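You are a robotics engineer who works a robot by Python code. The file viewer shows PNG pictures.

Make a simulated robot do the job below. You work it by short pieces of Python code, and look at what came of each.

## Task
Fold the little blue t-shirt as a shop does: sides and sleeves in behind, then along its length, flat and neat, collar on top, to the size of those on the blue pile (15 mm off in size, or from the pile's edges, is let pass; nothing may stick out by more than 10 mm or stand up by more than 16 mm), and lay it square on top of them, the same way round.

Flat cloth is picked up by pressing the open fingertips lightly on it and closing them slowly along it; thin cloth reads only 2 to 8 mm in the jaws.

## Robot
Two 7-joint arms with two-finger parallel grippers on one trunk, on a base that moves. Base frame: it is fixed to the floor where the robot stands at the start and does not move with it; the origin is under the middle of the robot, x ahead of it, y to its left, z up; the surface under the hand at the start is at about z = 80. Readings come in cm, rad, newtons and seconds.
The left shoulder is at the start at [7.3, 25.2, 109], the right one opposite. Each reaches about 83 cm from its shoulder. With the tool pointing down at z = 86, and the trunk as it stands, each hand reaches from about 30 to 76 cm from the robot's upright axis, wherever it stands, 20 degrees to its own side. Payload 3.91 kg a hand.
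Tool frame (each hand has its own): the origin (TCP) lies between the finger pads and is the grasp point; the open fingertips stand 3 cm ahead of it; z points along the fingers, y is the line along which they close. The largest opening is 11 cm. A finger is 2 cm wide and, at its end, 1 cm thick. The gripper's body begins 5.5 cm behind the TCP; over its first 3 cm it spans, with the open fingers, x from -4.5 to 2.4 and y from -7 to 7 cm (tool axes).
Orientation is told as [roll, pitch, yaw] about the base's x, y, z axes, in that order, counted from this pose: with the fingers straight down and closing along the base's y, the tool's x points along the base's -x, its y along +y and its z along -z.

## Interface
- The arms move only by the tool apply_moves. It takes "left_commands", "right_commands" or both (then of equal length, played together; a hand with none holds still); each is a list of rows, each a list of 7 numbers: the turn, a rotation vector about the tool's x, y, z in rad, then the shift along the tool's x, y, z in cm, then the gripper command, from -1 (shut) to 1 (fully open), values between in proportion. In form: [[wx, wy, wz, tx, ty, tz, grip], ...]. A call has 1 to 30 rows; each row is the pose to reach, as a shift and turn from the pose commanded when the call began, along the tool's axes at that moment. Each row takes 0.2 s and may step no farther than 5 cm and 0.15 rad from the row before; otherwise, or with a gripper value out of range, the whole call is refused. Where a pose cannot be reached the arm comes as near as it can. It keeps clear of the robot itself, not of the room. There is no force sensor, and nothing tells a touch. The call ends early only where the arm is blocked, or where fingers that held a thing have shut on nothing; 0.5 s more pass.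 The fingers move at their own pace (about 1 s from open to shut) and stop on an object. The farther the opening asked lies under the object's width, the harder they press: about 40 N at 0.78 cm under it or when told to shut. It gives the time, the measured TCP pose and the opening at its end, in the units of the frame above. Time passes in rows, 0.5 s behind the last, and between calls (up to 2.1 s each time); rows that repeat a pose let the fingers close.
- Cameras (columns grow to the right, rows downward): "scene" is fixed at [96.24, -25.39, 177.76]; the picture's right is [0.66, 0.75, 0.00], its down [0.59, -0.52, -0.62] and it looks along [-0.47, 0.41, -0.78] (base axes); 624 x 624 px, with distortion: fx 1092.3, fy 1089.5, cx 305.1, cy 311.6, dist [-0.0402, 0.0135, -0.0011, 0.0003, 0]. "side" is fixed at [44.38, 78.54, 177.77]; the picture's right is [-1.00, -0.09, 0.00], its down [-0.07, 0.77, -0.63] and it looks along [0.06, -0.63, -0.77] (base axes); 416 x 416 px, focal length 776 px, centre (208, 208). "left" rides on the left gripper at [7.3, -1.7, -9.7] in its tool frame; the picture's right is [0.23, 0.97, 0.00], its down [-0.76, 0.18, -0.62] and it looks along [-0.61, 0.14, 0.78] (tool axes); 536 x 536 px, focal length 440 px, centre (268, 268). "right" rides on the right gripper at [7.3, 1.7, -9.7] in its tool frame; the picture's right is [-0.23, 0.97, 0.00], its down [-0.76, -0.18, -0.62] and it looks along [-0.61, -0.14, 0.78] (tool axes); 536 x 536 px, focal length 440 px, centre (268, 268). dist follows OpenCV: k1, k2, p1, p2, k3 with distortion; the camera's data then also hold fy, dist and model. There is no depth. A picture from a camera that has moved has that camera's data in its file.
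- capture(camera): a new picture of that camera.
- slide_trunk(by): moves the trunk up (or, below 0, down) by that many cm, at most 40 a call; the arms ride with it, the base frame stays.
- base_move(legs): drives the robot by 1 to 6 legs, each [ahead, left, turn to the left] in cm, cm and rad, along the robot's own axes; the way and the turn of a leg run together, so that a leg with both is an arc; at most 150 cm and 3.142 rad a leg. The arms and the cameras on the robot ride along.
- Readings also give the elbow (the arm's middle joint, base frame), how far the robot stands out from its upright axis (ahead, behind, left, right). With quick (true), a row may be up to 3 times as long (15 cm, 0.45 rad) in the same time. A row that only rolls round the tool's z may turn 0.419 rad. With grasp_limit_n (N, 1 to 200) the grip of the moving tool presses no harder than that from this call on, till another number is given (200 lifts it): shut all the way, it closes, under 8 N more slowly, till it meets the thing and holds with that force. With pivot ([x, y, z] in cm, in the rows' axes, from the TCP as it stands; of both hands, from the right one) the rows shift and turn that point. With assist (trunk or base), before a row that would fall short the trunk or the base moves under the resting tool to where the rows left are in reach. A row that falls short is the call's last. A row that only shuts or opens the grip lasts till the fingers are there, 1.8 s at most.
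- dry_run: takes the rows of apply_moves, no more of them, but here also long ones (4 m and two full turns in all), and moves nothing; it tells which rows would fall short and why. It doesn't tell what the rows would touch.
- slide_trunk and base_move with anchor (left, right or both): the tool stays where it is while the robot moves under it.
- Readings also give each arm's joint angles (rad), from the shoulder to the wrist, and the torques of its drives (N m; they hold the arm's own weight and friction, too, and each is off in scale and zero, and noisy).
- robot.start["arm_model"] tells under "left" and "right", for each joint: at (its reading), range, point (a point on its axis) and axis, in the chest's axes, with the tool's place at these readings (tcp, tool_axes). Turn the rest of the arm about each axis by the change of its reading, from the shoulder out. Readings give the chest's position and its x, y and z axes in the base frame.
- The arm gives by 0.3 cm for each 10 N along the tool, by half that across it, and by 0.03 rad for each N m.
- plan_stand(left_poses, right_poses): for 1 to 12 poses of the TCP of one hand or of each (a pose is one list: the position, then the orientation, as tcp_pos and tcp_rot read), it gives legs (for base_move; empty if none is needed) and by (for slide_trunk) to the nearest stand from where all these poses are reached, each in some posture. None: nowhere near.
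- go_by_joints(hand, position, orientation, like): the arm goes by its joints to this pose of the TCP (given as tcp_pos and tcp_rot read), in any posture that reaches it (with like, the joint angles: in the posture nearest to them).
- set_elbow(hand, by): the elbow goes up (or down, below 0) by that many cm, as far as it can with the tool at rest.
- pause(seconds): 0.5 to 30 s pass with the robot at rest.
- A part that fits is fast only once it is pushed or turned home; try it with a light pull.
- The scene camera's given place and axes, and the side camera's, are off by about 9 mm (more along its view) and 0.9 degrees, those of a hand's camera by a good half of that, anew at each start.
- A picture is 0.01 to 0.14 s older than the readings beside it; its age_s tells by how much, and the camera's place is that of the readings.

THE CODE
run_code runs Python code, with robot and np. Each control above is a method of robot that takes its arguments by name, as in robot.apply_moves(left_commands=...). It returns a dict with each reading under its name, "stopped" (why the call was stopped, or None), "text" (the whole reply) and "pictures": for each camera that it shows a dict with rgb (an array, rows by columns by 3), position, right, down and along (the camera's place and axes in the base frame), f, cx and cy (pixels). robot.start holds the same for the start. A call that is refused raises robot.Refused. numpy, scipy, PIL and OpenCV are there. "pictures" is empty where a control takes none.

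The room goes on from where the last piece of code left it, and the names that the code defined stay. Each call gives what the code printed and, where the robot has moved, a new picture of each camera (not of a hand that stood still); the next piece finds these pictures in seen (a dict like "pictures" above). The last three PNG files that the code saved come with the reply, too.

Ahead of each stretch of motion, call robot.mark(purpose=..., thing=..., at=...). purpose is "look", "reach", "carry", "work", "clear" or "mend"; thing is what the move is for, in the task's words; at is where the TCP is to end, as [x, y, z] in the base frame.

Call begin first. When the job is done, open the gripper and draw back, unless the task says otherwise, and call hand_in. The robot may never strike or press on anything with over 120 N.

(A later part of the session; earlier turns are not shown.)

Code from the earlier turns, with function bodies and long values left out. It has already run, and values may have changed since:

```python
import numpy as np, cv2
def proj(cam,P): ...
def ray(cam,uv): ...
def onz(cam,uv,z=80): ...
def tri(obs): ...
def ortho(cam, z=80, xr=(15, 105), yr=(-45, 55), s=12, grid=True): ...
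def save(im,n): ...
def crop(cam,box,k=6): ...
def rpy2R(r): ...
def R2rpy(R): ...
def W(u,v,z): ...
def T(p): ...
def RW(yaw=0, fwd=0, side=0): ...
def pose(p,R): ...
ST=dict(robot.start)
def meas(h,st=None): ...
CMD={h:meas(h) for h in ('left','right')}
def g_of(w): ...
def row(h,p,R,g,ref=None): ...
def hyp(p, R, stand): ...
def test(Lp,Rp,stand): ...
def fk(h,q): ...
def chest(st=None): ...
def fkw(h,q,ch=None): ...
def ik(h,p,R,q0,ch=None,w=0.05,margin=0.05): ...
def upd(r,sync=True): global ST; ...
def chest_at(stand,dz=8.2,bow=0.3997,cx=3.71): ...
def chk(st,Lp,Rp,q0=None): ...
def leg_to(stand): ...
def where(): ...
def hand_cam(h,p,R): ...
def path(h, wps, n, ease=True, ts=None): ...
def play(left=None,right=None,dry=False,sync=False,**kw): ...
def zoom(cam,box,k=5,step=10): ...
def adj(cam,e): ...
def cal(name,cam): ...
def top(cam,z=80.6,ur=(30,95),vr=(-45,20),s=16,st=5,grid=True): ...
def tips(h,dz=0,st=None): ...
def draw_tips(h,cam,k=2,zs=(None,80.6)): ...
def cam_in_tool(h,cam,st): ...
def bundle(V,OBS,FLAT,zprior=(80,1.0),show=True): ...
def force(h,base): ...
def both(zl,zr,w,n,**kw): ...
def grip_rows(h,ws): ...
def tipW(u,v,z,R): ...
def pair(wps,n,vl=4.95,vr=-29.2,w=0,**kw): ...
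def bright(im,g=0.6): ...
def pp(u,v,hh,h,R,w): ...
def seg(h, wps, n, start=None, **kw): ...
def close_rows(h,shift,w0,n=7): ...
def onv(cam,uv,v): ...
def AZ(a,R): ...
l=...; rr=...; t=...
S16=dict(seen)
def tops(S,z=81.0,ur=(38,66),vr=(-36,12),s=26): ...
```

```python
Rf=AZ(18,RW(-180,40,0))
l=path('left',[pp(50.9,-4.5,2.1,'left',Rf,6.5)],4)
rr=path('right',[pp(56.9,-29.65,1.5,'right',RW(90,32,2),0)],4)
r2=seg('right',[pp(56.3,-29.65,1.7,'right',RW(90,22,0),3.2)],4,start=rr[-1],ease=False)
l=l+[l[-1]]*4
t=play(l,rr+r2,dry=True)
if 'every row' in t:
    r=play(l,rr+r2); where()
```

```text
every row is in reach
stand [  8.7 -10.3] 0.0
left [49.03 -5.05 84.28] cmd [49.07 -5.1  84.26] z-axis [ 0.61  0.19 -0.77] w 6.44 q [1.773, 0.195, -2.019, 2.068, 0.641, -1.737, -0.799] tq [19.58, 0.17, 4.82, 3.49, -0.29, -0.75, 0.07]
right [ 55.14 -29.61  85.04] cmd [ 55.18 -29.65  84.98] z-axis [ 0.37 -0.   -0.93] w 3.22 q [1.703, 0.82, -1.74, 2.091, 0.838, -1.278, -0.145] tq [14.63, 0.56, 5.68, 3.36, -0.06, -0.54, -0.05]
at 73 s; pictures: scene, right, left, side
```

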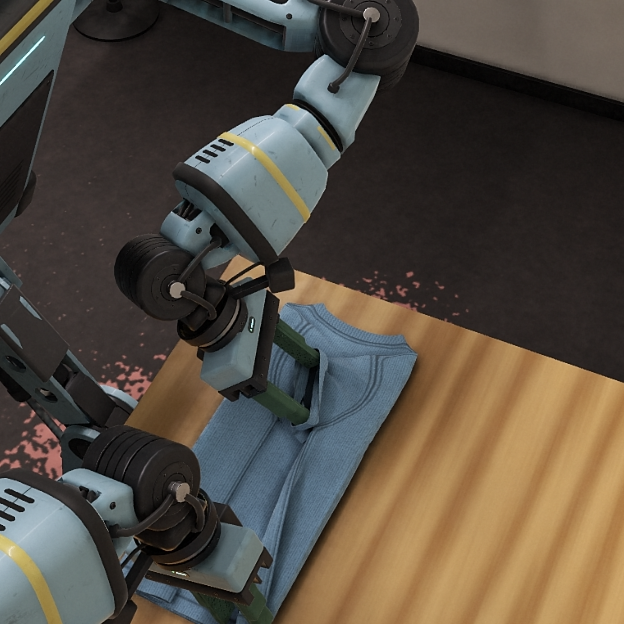

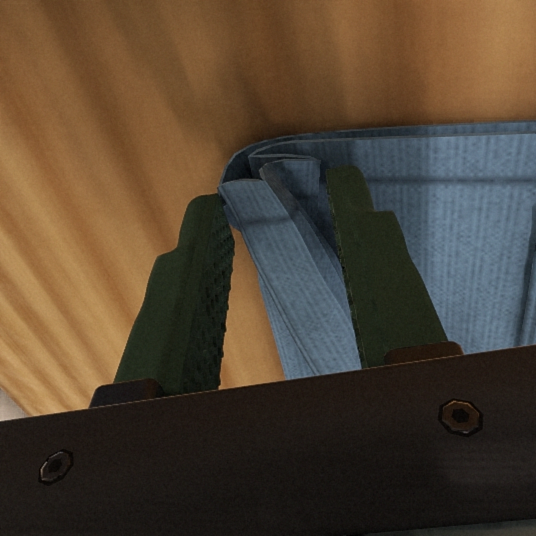

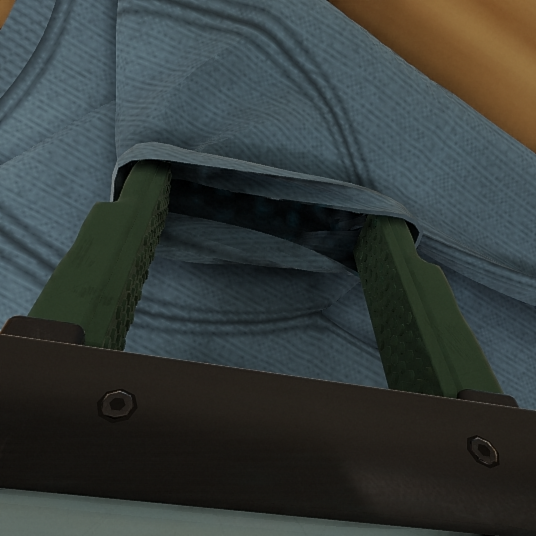

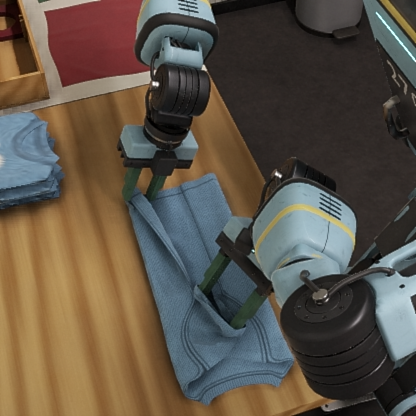

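```python
S17=dict(seen)
save(tops(S17),'o1.png')
save(bright(zoom(S17['right'],(200,110,380,300),6),.5),'z1.png')
```

```text
at 73 s; pictures: o1.png, z1.png
```

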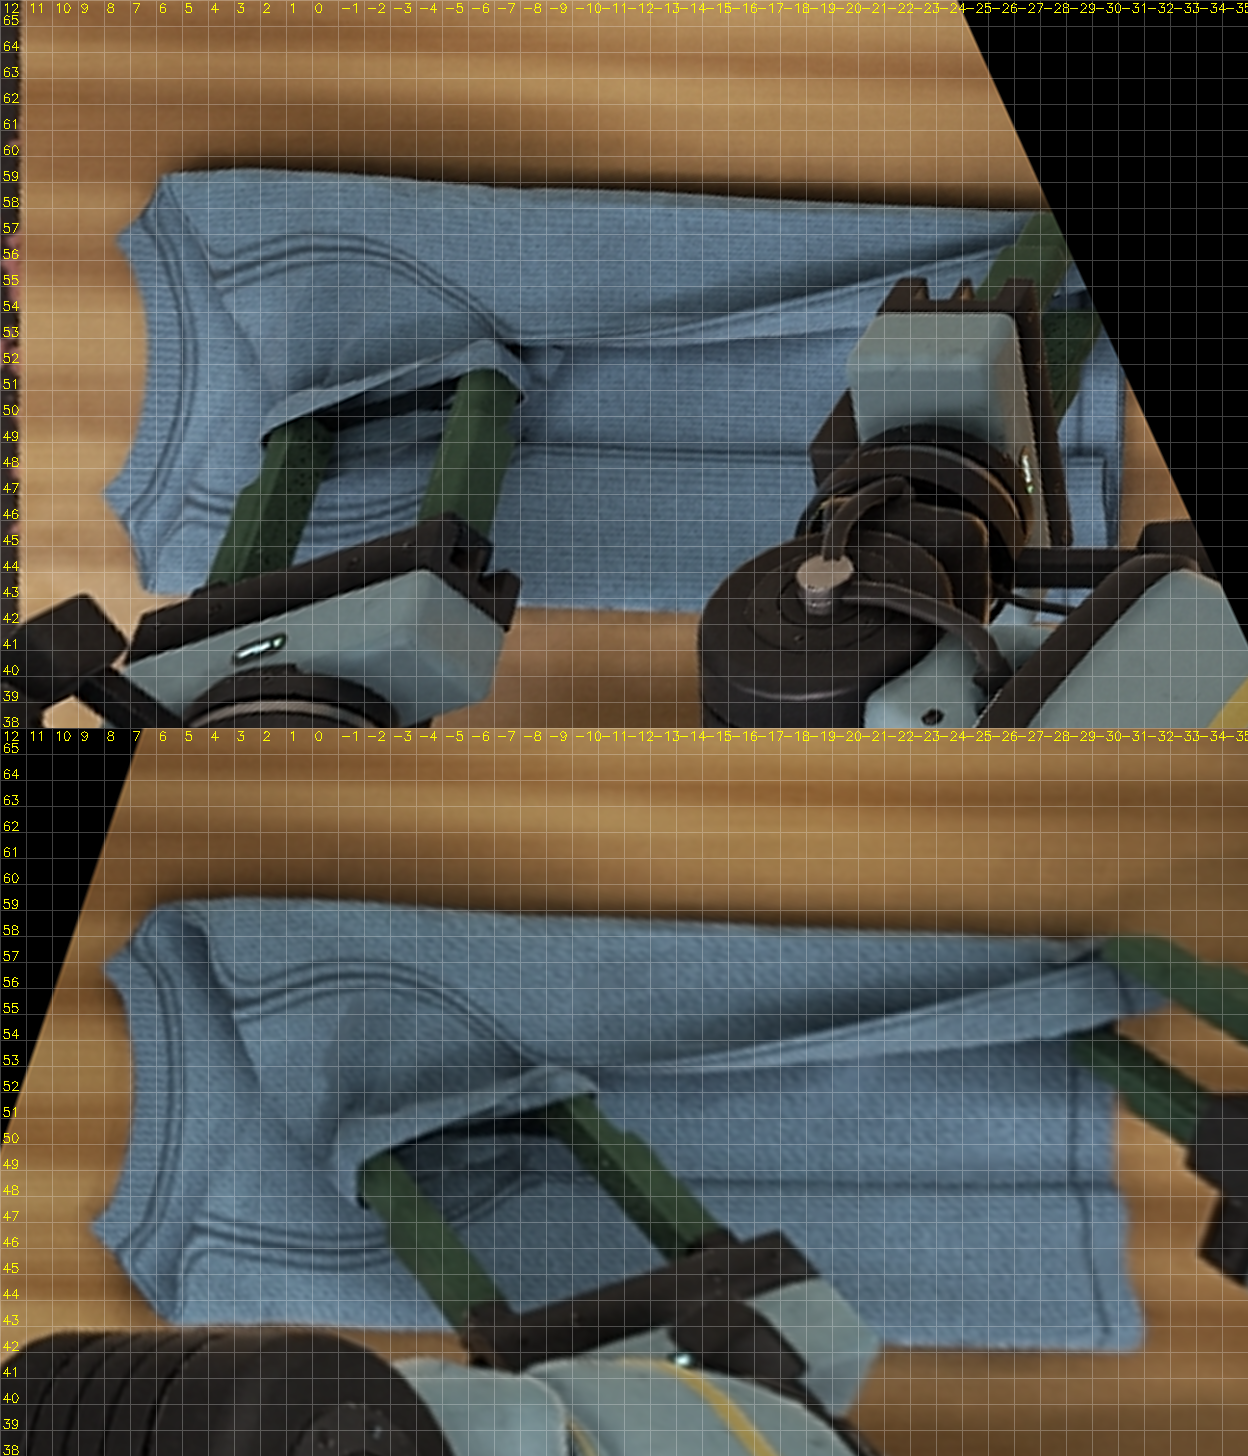

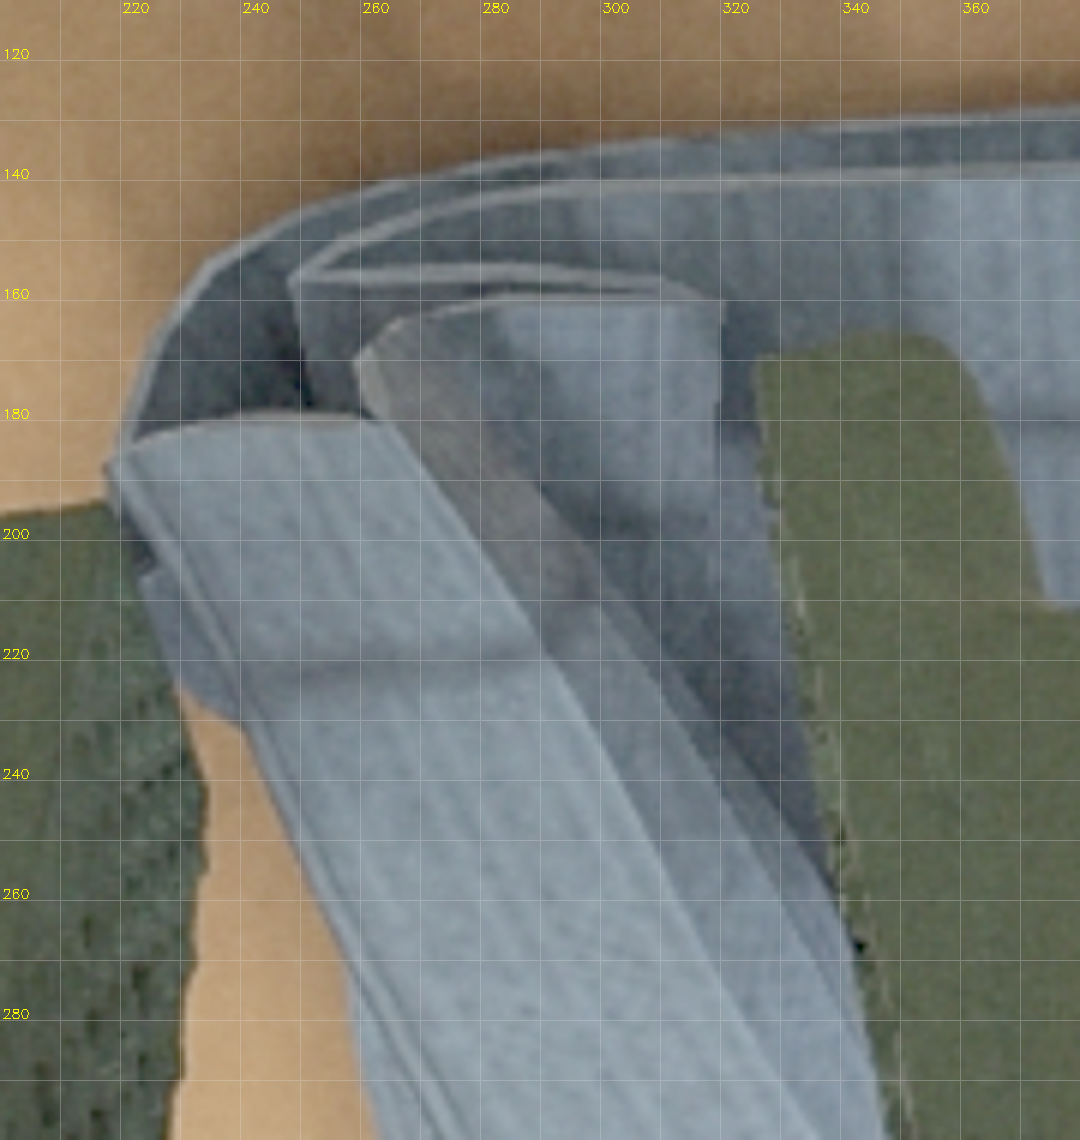

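```python
Rp=RW(180,-12)
rr=path('right',[pp(56.2,-29.3,4.5,'right',RW(95,10),3.2),pp(58,-18,7,'right',RW(135,-5),1.5),pp(56.6,-4.5,4.5,'right',RW(175,-12),0),pp(56.2,-3.5,2.0,'right',Rp,0)],20)
t=play(right=rr,dry=True)
l=path('left',[pp(45.0,-6.4,3.3,'left',AZ(18,RW(-180,32,0)),6.2),pp(44.5,-5,8,'left',AZ(10,RW(-180,15,0)),5)],10)
t2=play(left=l,dry=True)
if 'every row' in t:
    robot.mark(purpose='mend',thing='blue t-shirt, turned-in cuff',at=list(rr[-1][0]))
    r=play(right=rr); where(); B=dict(ST)
```

```text
every row is in reach
every row is in reach
stand [  8.7 -10.3] 0.0
left [49.03 -5.05 84.28] cmd [49.07 -5.1  84.26] z-axis [ 0.61  0.19 -0.77] w 6.44 q [1.787, 0.188, -2.032, 2.07, 0.651, -1.728, -0.787] tq [19.9, 0.18, 4.88, 3.59, -0.25, -0.69, 0.02]
right [56.85 -3.54 85.46] cmd [56.82 -3.5  85.43] z-axis [-0.21  0.   -0.98] w 0.0 q [1.735, -0.065, -1.642, 1.084, 1.581, -1.494, -1.988] tq [18.98, -2.09, 4.73, 3.59, 0.25, -0.51, 0.01]
at 78 s; pictures: scene, right, side
```

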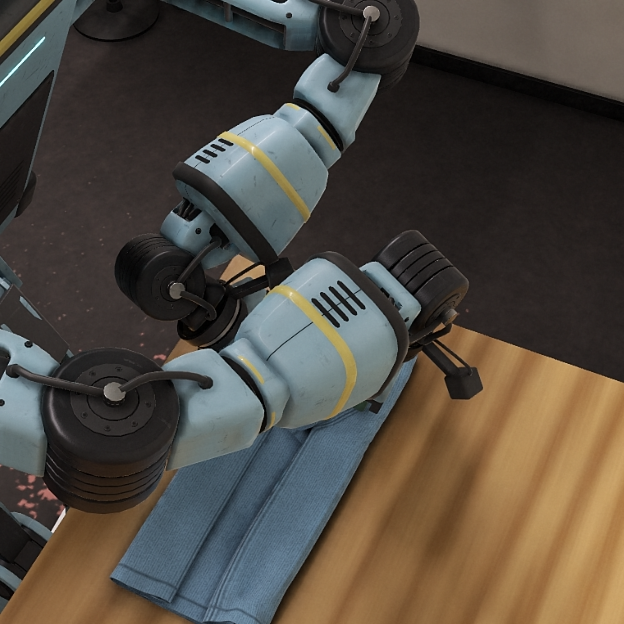

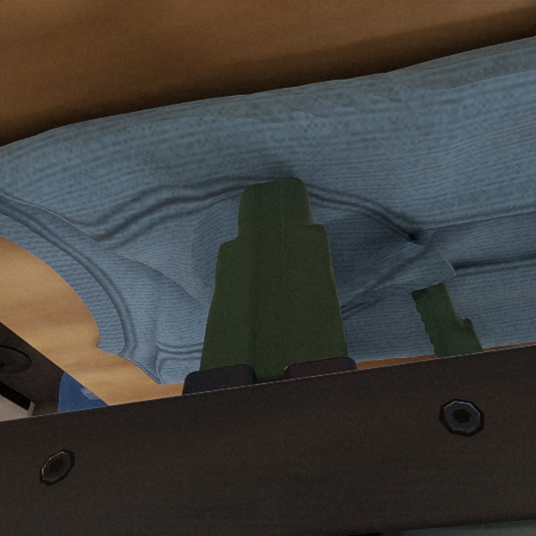

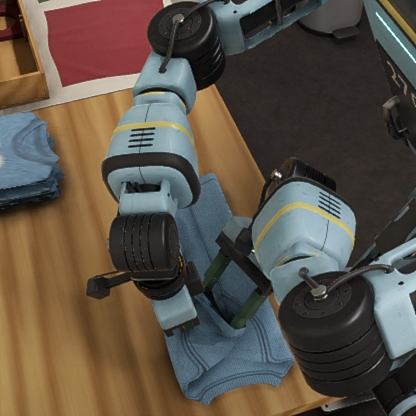

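```python
r=play(right=path('right',[pp(56.2,-3.5,0.3,'right',Rp,0)],3)); f=force('right',B); print(f,T(meas('right')[0]-CMD['right'][0]).round(2))
if f[1]<2.5:
    r=play(right=path('right',[pp(56.2,-3.5,0.0,'right',Rp,0)],1)); f=force('right',B); print(f,T(meas('right')[0]-CMD['right'][0]).round(2))
if 2<f[1]<15:
    l=path('left',[pp(48.2,-5.4,2.5,'left',AZ(18,RW(-180,38,0)),6.5),pp(45.0,-6.4,3.2,'left',AZ(18,RW(-180,32,0)),6.0)],10)
    r=play(left=l); where()
```

```text
(array([ 0.7, -0.6,  5.6]), np.float64(5.4)) [-0.    0.04  0.18]
stand [  8.7 -10.3] 0.0
left [43.45 -6.87 85.63] cmd [43.49 -6.89 85.6 ] z-axis [ 0.51  0.16 -0.85] w 6.12 q [1.744, 0.155, -1.939, 2.168, 0.777, -1.794, -0.74] tq [18.03, -0.73, 5.09, 3.68, -0.24, -0.51, -0.02]
right [56.81 -3.45 83.92] cmd [56.82 -3.5  83.73] z-axis [-0.21  0.   -0.98] w 0.0 q [1.721, -0.079, -1.674, 1.052, 1.585, -1.461, -2.012] tq [16.28, -1.8, 3.64, 2.68, 0.2, -0.38, -0.08]
at 81 s; pictures: scene, right, left, side
```

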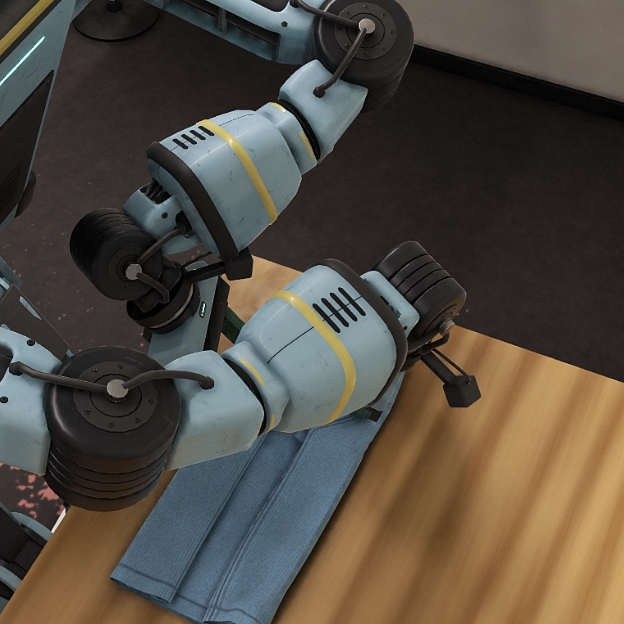

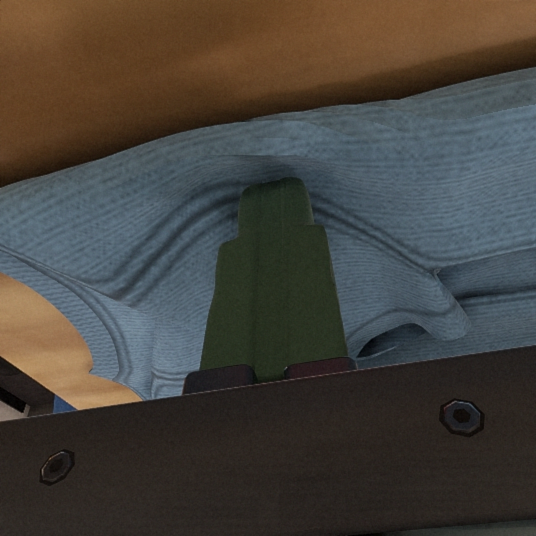

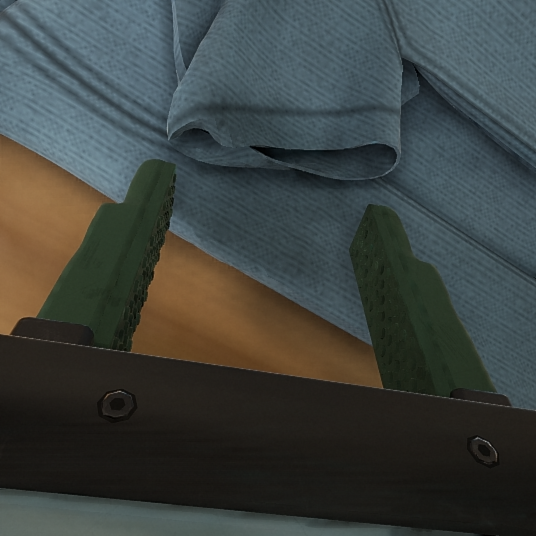

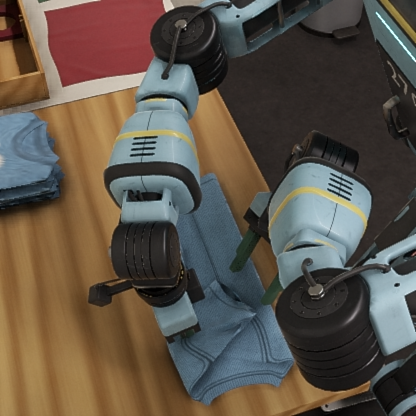

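```python
l=path('left',[pp(45,-4,8,'left',AZ(10,RW(-170,18,0)),5.5),pp(49,4,12,'left',RW(-125,5),5),pp(51,10,12,'left',RW(-90,0),5)],16)
rr=path('right',[pp(56.6,-4,3.5,'right',Rp,0),pp(57,-13,9,'right',RW(155,-6),2),pp(50,-33,12,'right',RW(90,0),5)],16)
t=play(l,rr,dry=True)
if 'every row' in t:
    robot.mark(purpose='clear',thing='blue t-shirt',at=list(rr[-1][0]))
    r=play(l,rr); where()
```

```text
every row is in reach
stand [  8.7 -10.3] 0.0
left [51.   10.01 94.89] cmd [51.   10.   94.86] z-axis [-0. -0. -1.] w 5.14 q [1.775, 0.852, -1.456, 2.094, 1.449, -1.606, -0.339] tq [20.35, 1.18, 5.41, 2.0, -0.02, -0.1, -0.04]
right [ 50.   -33.05  95.49] cmd [ 50.  -33.   95.5] z-axis [ 0.  0. -1.] w 5.11 q [1.934, 0.944, -1.625, 2.147, 1.506, -1.508, -0.368] tq [13.46, -0.57, 5.34, 2.27, 0.22, -0.54, -0.12]
at 85 s; pictures: scene, right, left, side
```

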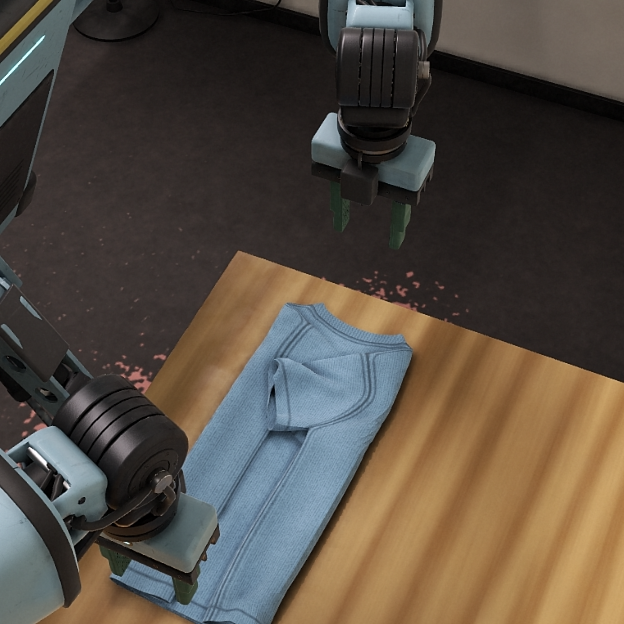

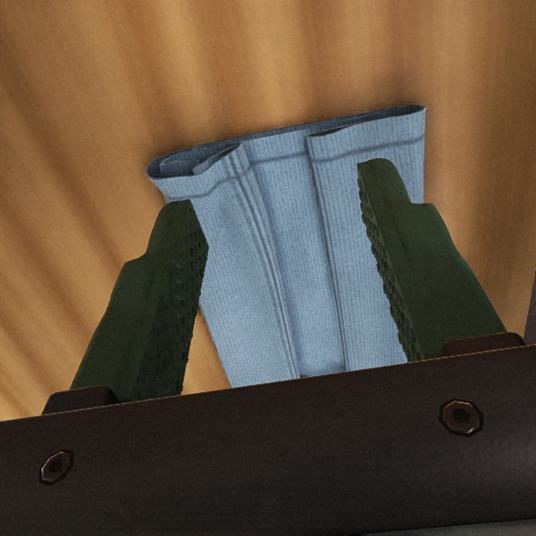

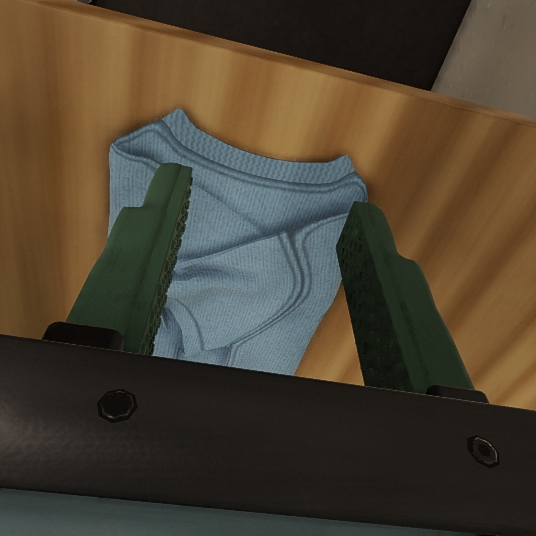

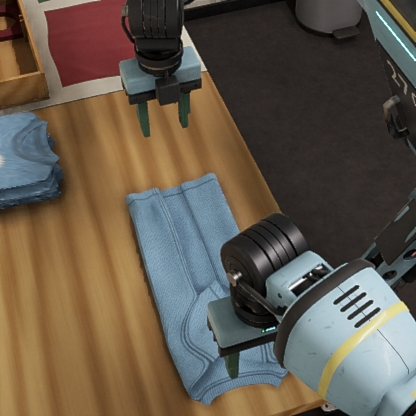

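```python
S18=dict(seen)
save(tops(S18),'o1.png')
save(bright(zoom(S18['right'],(135,90,440,300),4),.7),'z1.png')
save(zoom(S18['scene'],(230,290,430,470),6),'z2.png')
```

```text
at 85 s; pictures: o1.png, z1.png, z2.png
```

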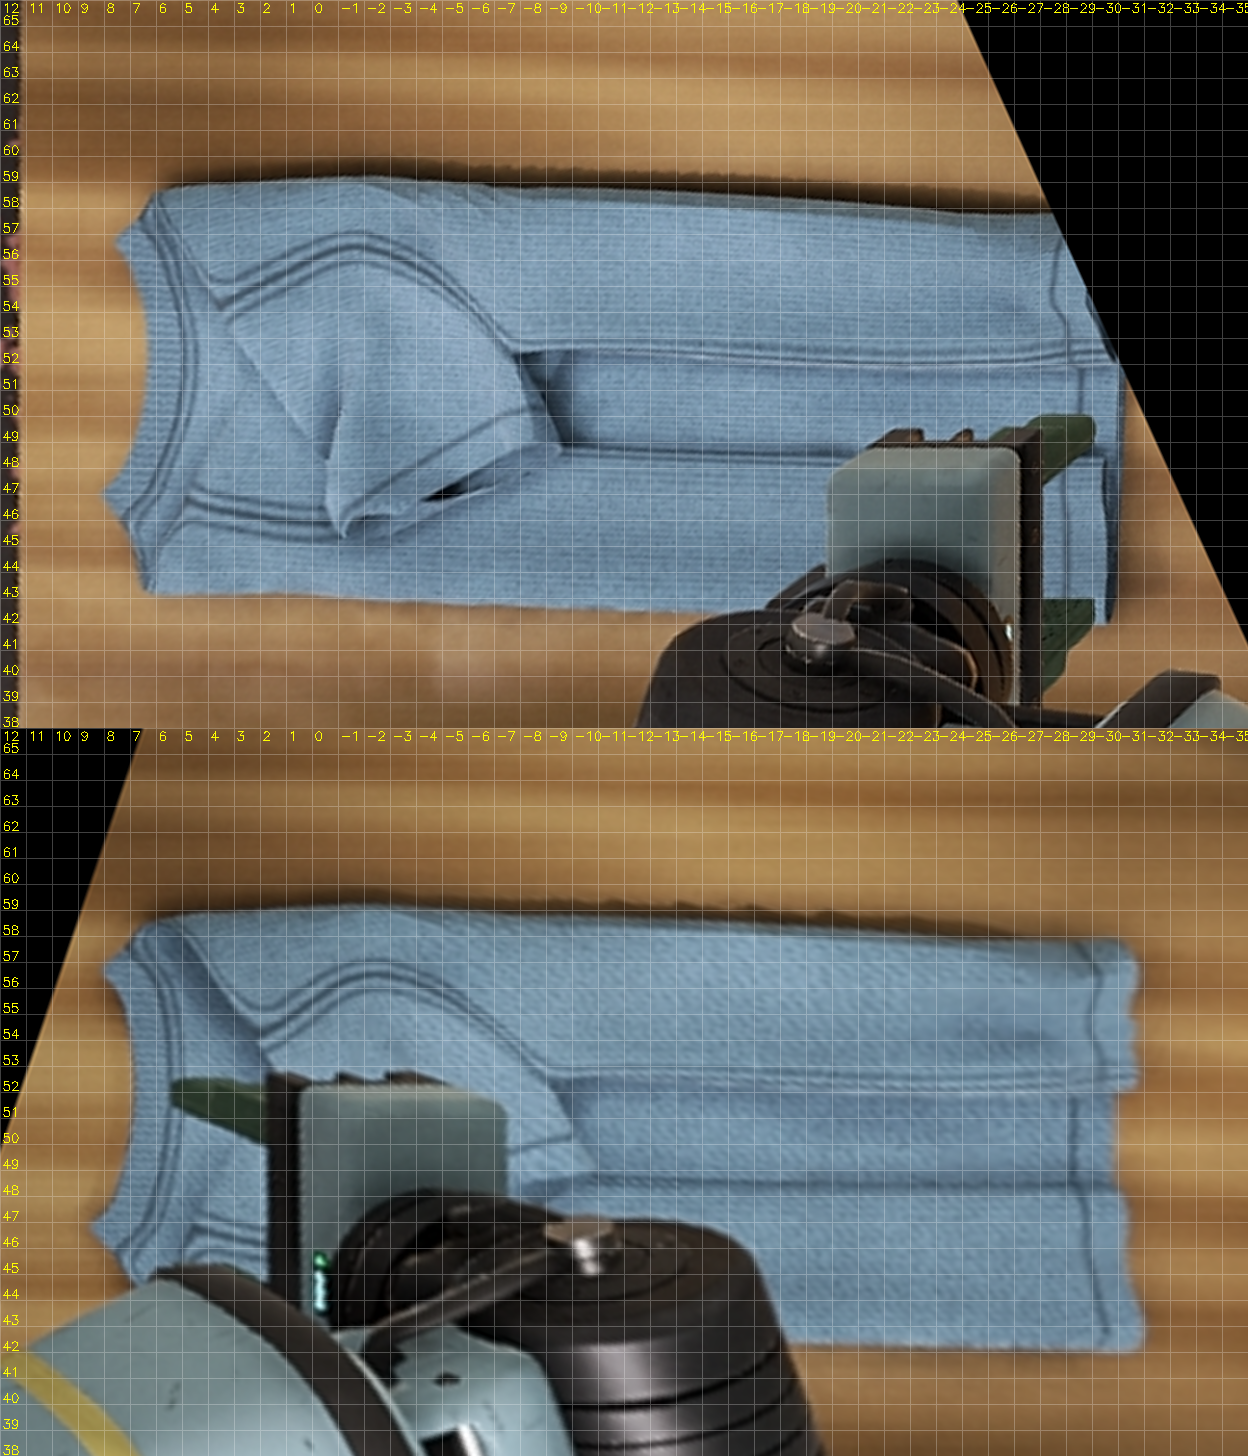

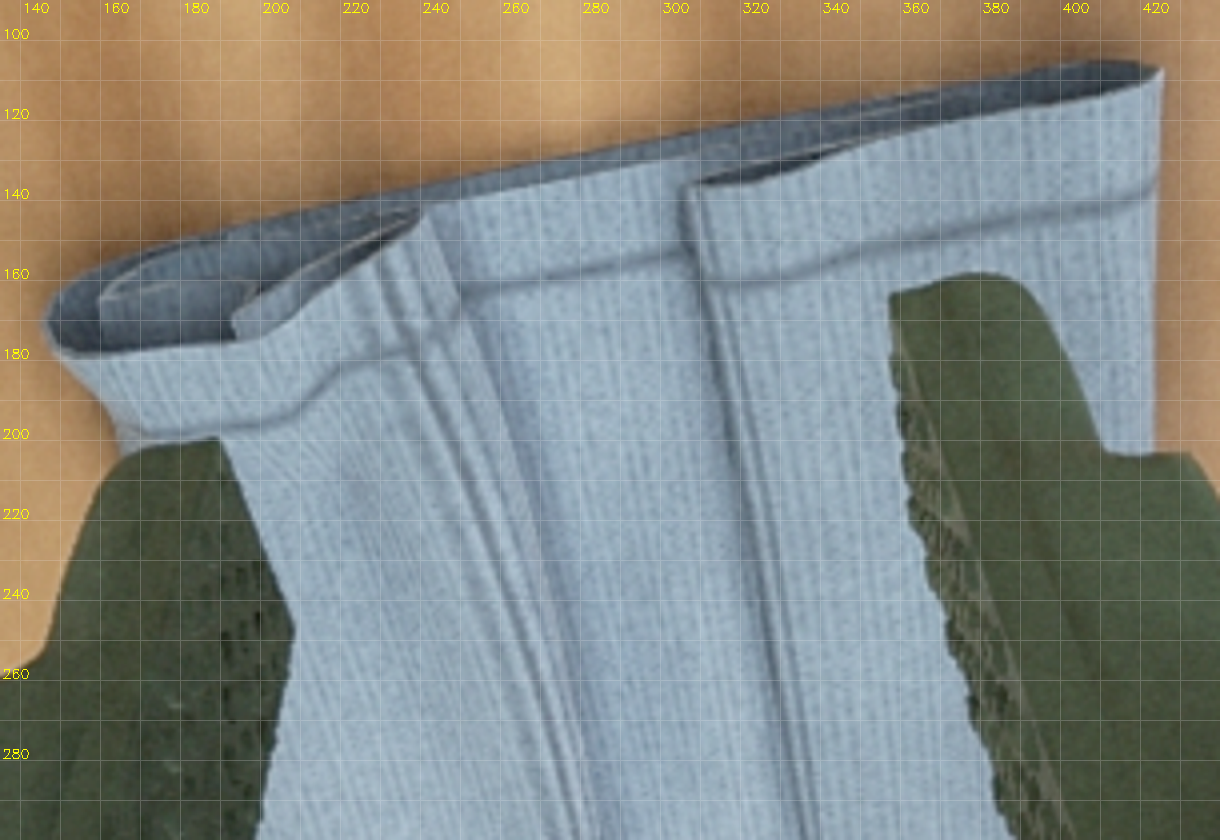

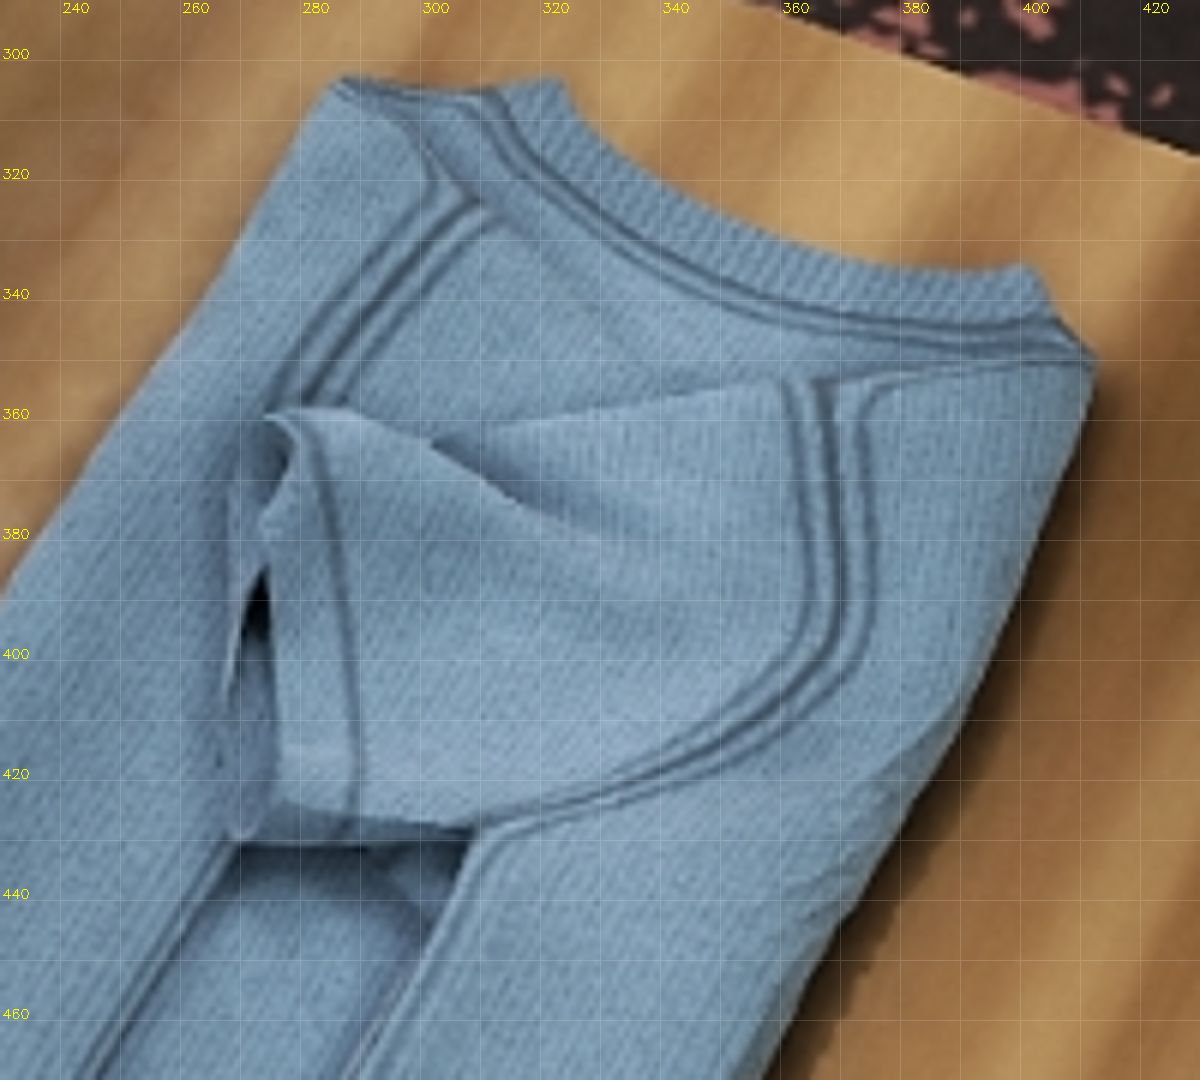

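```python
RLn=RW(-90,0); Rst=RW(90,0,20)
l=path('left',[pp(51.6,5.5,5,'left',RLn,1.5),pp(51.6,4.6,1.5,'left',RLn,0)],10)
rr=path('right',[pp(56,-15,8,'right',RW(90,0,12),2),pp(57.7,-6,3.5,'right',Rst,1.3)],10)
t=play(l,rr,dry=True)
if 'every row' in t:
    robot.mark(purpose='work',thing='blue t-shirt: smooth the second fold',at=list(W(56.6,-33,84.3)))
    r=play(l,rr); B=dict(ST)
    r=play(path('left',[pp(51.6,4.6,-0.2,'left',RLn,0)],4),path('right',[pp(57.7,-7,1.1,'right',Rst,1.3)],4)); where()
    print(force('left',B),force('right',B))
```

```text
every row is in reach
stand [  8.7 -10.3] 0.0
left [51.65  4.6  82.89] cmd [51.6   4.6  82.66] z-axis [-0. -0. -1.] w 0.0 q [1.597, 0.66, -1.59, 1.918, 1.206, -1.44, -0.286] tq [18.68, 1.25, 4.02, 2.61, 0.03, 0.16, 0.01]
right [57.67 -8.01 84.46] cmd [57.7  -8.03 84.42] z-axis [ 0.    0.34 -0.94] w 1.29 q [1.674, 0.298, -1.618, 1.525, 1.405, -1.096, -0.351] tq [17.7, -1.31, 5.96, 4.09, 0.15, -0.27, -0.06]
(array([-0.4,  0.8,  4.5]), np.float64(3.9)) (array([ 1.4,  1.4, -2.2]), np.float64(-0.7))
at 89 s; pictures: scene, right, left, side
```

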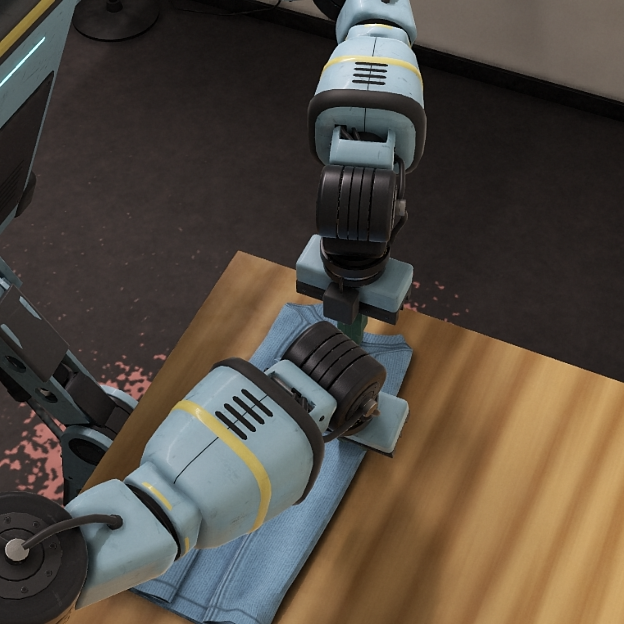

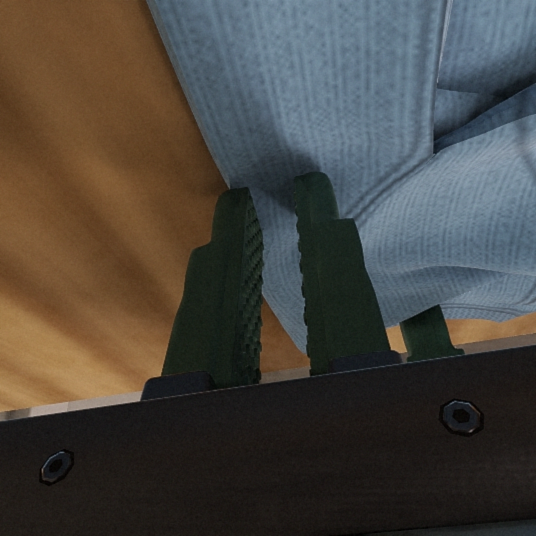

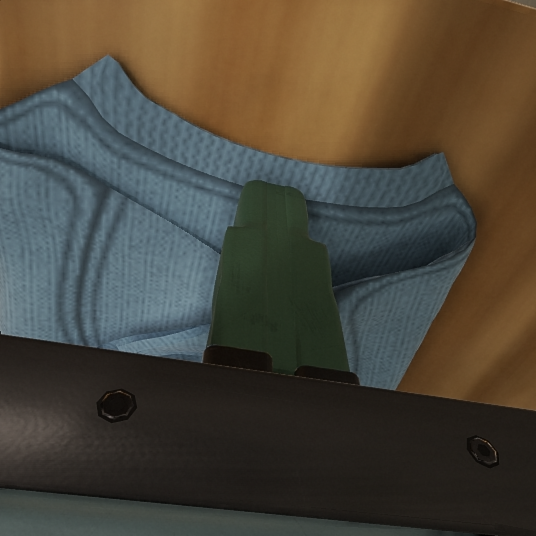

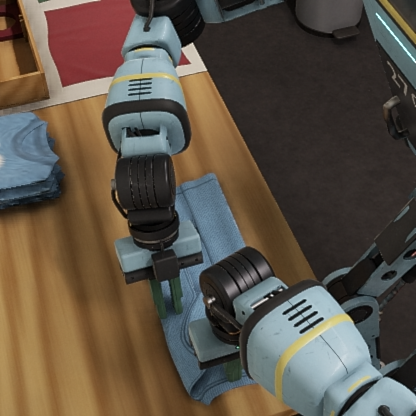

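```python
a=path('right',[pp(57.35,-10,0.9,'right',Rst,1.3),pp(56.35,-32.5,0.9,'right',Rst,1.3)],14)
b=seg('right',[pp(55.5,-34,3,'right',RW(90,0,14),1.3),pp(50.2,-30.5,5,'right',RW(90,0,0),0)],7,start=a[-1])
t=play(right=a+b,dry=True)
if 'every row' in t:
    r=play(right=a+b); where()
```

```text
every row is in reach
stand [  8.7 -10.3] 0.0
left [51.67  4.57 82.89] cmd [51.6   4.6  82.66] z-axis [-0. -0. -1.] w 0.0 q [1.599, 0.66, -1.59, 1.92, 1.204, -1.44, -0.284] tq [18.95, 1.91, 4.5, 3.37, -0.04, 0.16, 0.06]
right [ 50.16 -30.53  88.54] cmd [ 50.2 -30.5  88.5] z-axis [ 0.  0. -1.] w 0.0 q [1.799, 0.85, -1.681, 2.087, 1.349, -1.417, -0.314] tq [13.77, -0.2, 5.41, 2.89, 0.22, -0.38, -0.15]
at 94 s; pictures: scene, right, side
```

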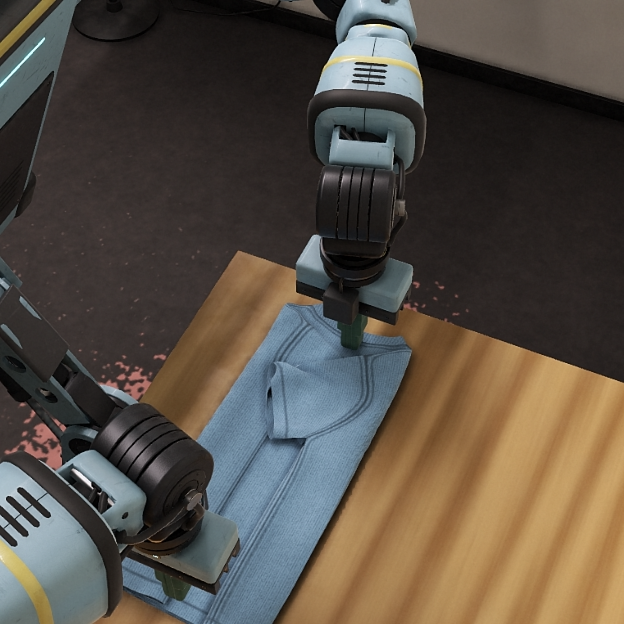

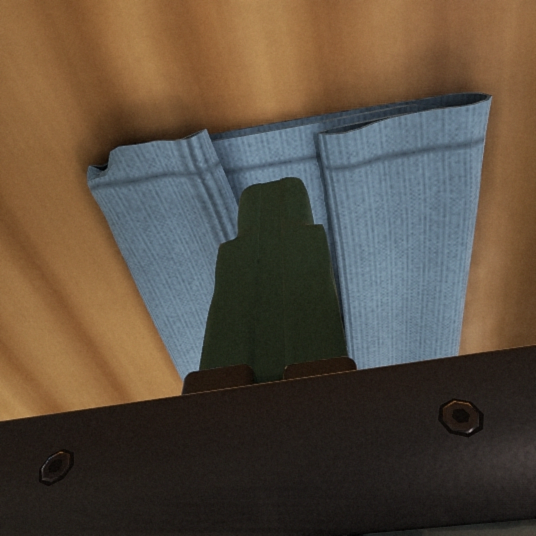

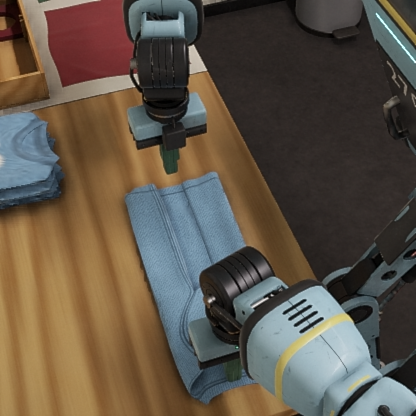

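```python
S19=dict(seen)
save(tops(S19),'o1.png')
save(top(cal('right',S19['right']),81.2,(38,62),(-36,-18),45,1),'z1.png')
```

```text
at 94 s; pictures: o1.png, z1.png
```

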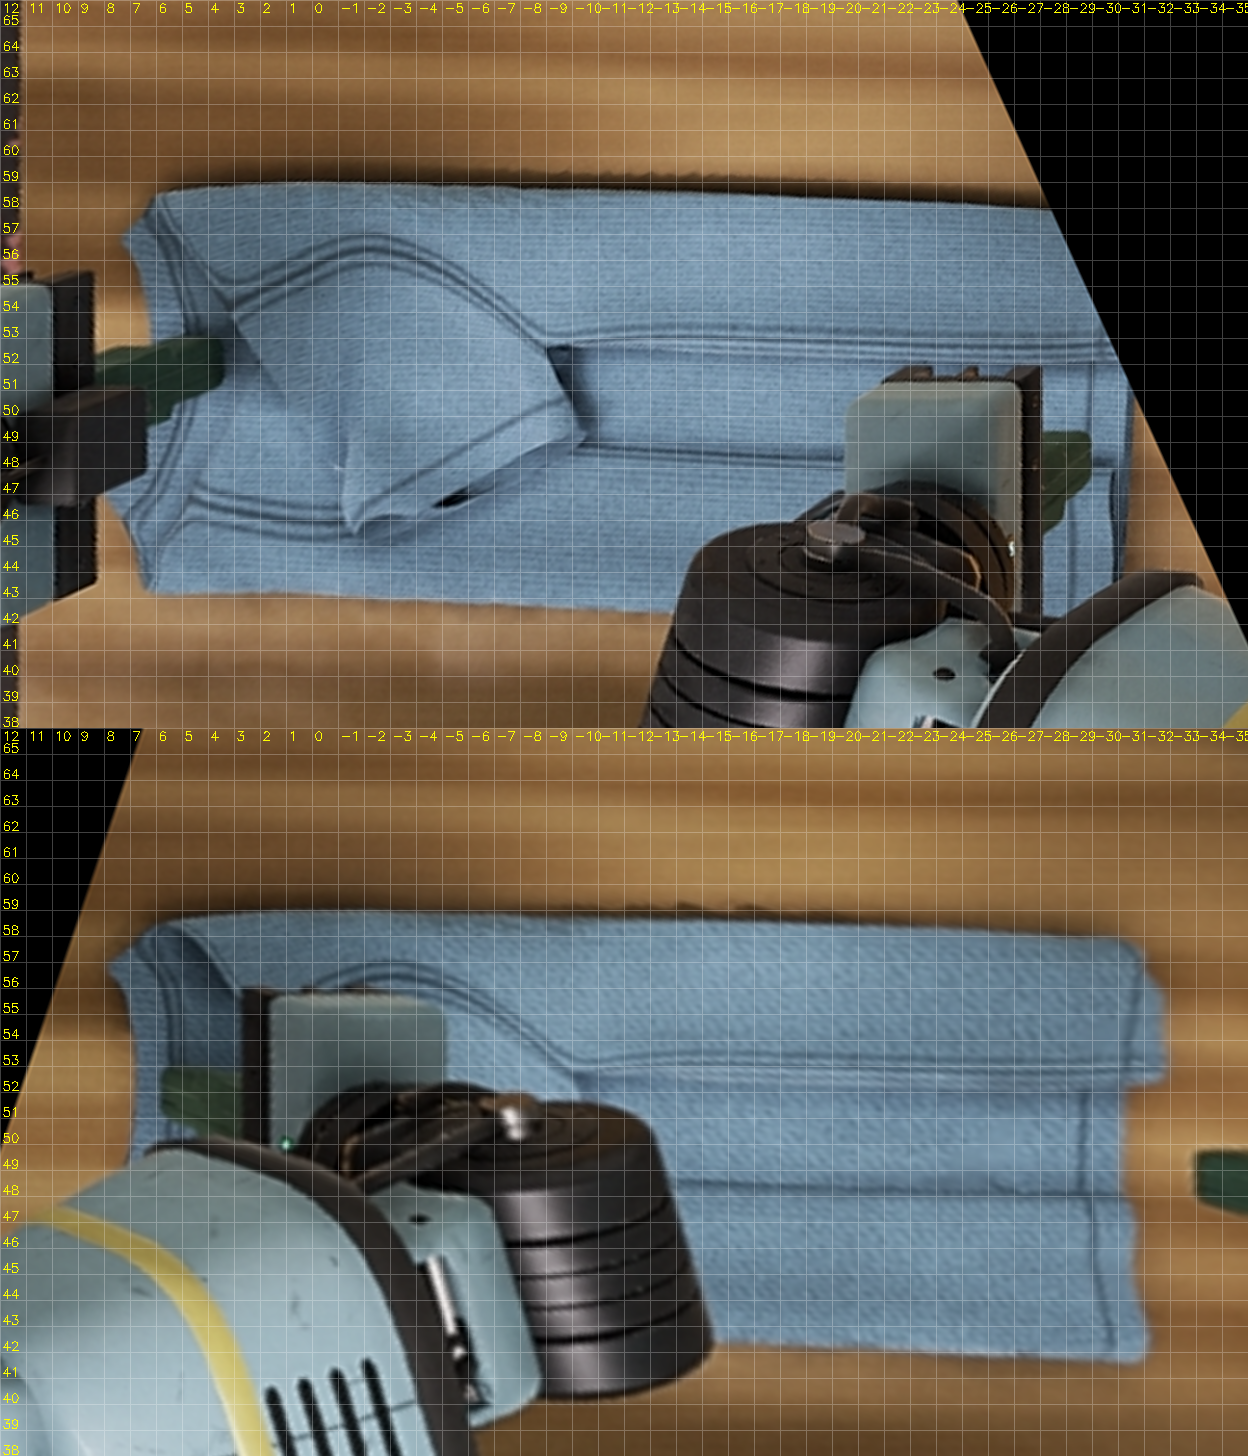

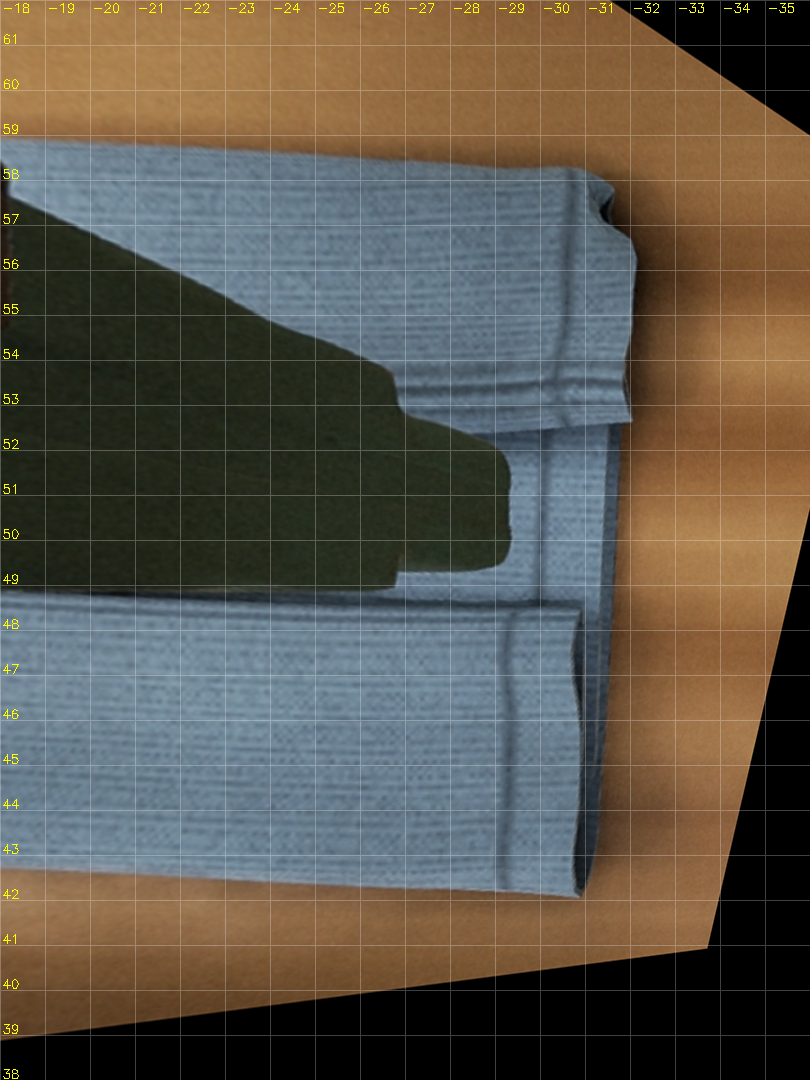

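```python
C0=np.array([50.45,-11.75]); PL0=np.array([51.6,4.6]); PR0=np.array([50.4,-26.0])
def swing(C1,ang,n):
    l=[];rr=[]
    for i in range(1,n+1):
        s=i/n; s=0.4*s+0.6*(3*s*s-2*s**3)
        a=np.radians(ang*s); M=np.array([[np.cos(a),-np.sin(a)],[np.sin(a),np.cos(a)]])
        C=C0+(np.array(C1)-C0)*s+np.array([2.6*np.sin(np.pi*s**1.9),0])
        k=1+0.004*min(1,i/3)
        pl=C+M@(PL0-C0)*k; pr=C+M@(PR0-C0)*k
        p,R,w=pp(*pl,-0.3,'left',RW(-90+ang*s),0); l.append((p,R,-1.))
        p,R,w=pp(*pr,-0.3,'right',RW(90+ang*s),0); rr.append((p,R,-1.))
    return l,rr
for vc in(-10.3,-8,-13):
    l,rr=swing((52.05,vc),-88.3,22)
    print(vc,T(l[-1][0]).round(1),T(rr[-1][0]).round(1)); play(l,rr,dry=True)
```

```text
-10.3 [ 68.5 -11.   82.6] [ 37.7 -10.7  83.2]
every row is in reach
-8 [68.5 -8.7 82.6] [37.7 -8.4 83.2]
every row is in reach
-13 [ 68.5 -13.7  82.6] [ 37.7 -13.4  83.2]
every row is in reach
at 94 s; pictures: scene, side
```

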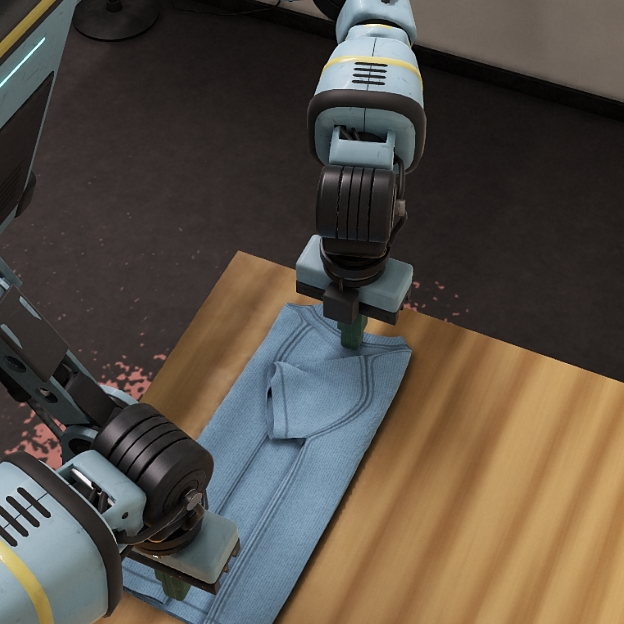

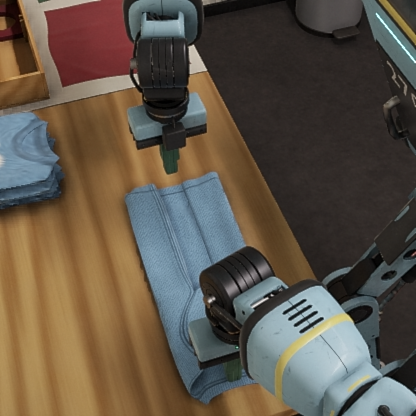

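```python
robot.mark(purpose='work',thing='blue t-shirt: swing the strip to the table edge',at=list(W(37.7,-10.7,83.2)))
r=play(right=path('right',[pp(50.4,-26.4,2.2,'right',RW(90),0),pp(50.4,-26.0,-0.3,'right',RW(90),0)],6))
print(T(meas('right')[0]-CMD['right'][0]).round(2))
SWl,SWr=swing((52.05,-10.3),-88.3,24)
r=play(SWl[:10],SWr[:10]); where(); print(T(ST['right_elbow']),T(ST['left_elbow']))
```

```text
[-0.01 -0.01  0.25]
stand [  8.7 -10.3] 0.0
left [62.59  1.63 82.83] cmd [62.68  1.67 82.56] z-axis [-0.   -0.01 -1.  ] w 0.0 q [1.667, 0.422, -1.587, 1.414, 1.323, -1.388, -1.164] tq [22.81, 1.08, 4.38, 2.15, -0.19, 0.48, 0.05]
right [ 44.3  -22.88  83.37] cmd [ 44.22 -22.92  83.2 ] z-axis [ 0.01 -0.   -1.  ] w 0.0 q [1.609, 0.646, -1.688, 2.147, 1.14, -1.457, 0.576] tq [11.54, -0.26, 3.76, 4.05, 0.42, -0.29, -0.04]
[ 40.62983052 -53.14392789 107.11      ] [ 44.40644929  25.7977414  107.99      ]
at 98 s; pictures: scene, right, left, side
```

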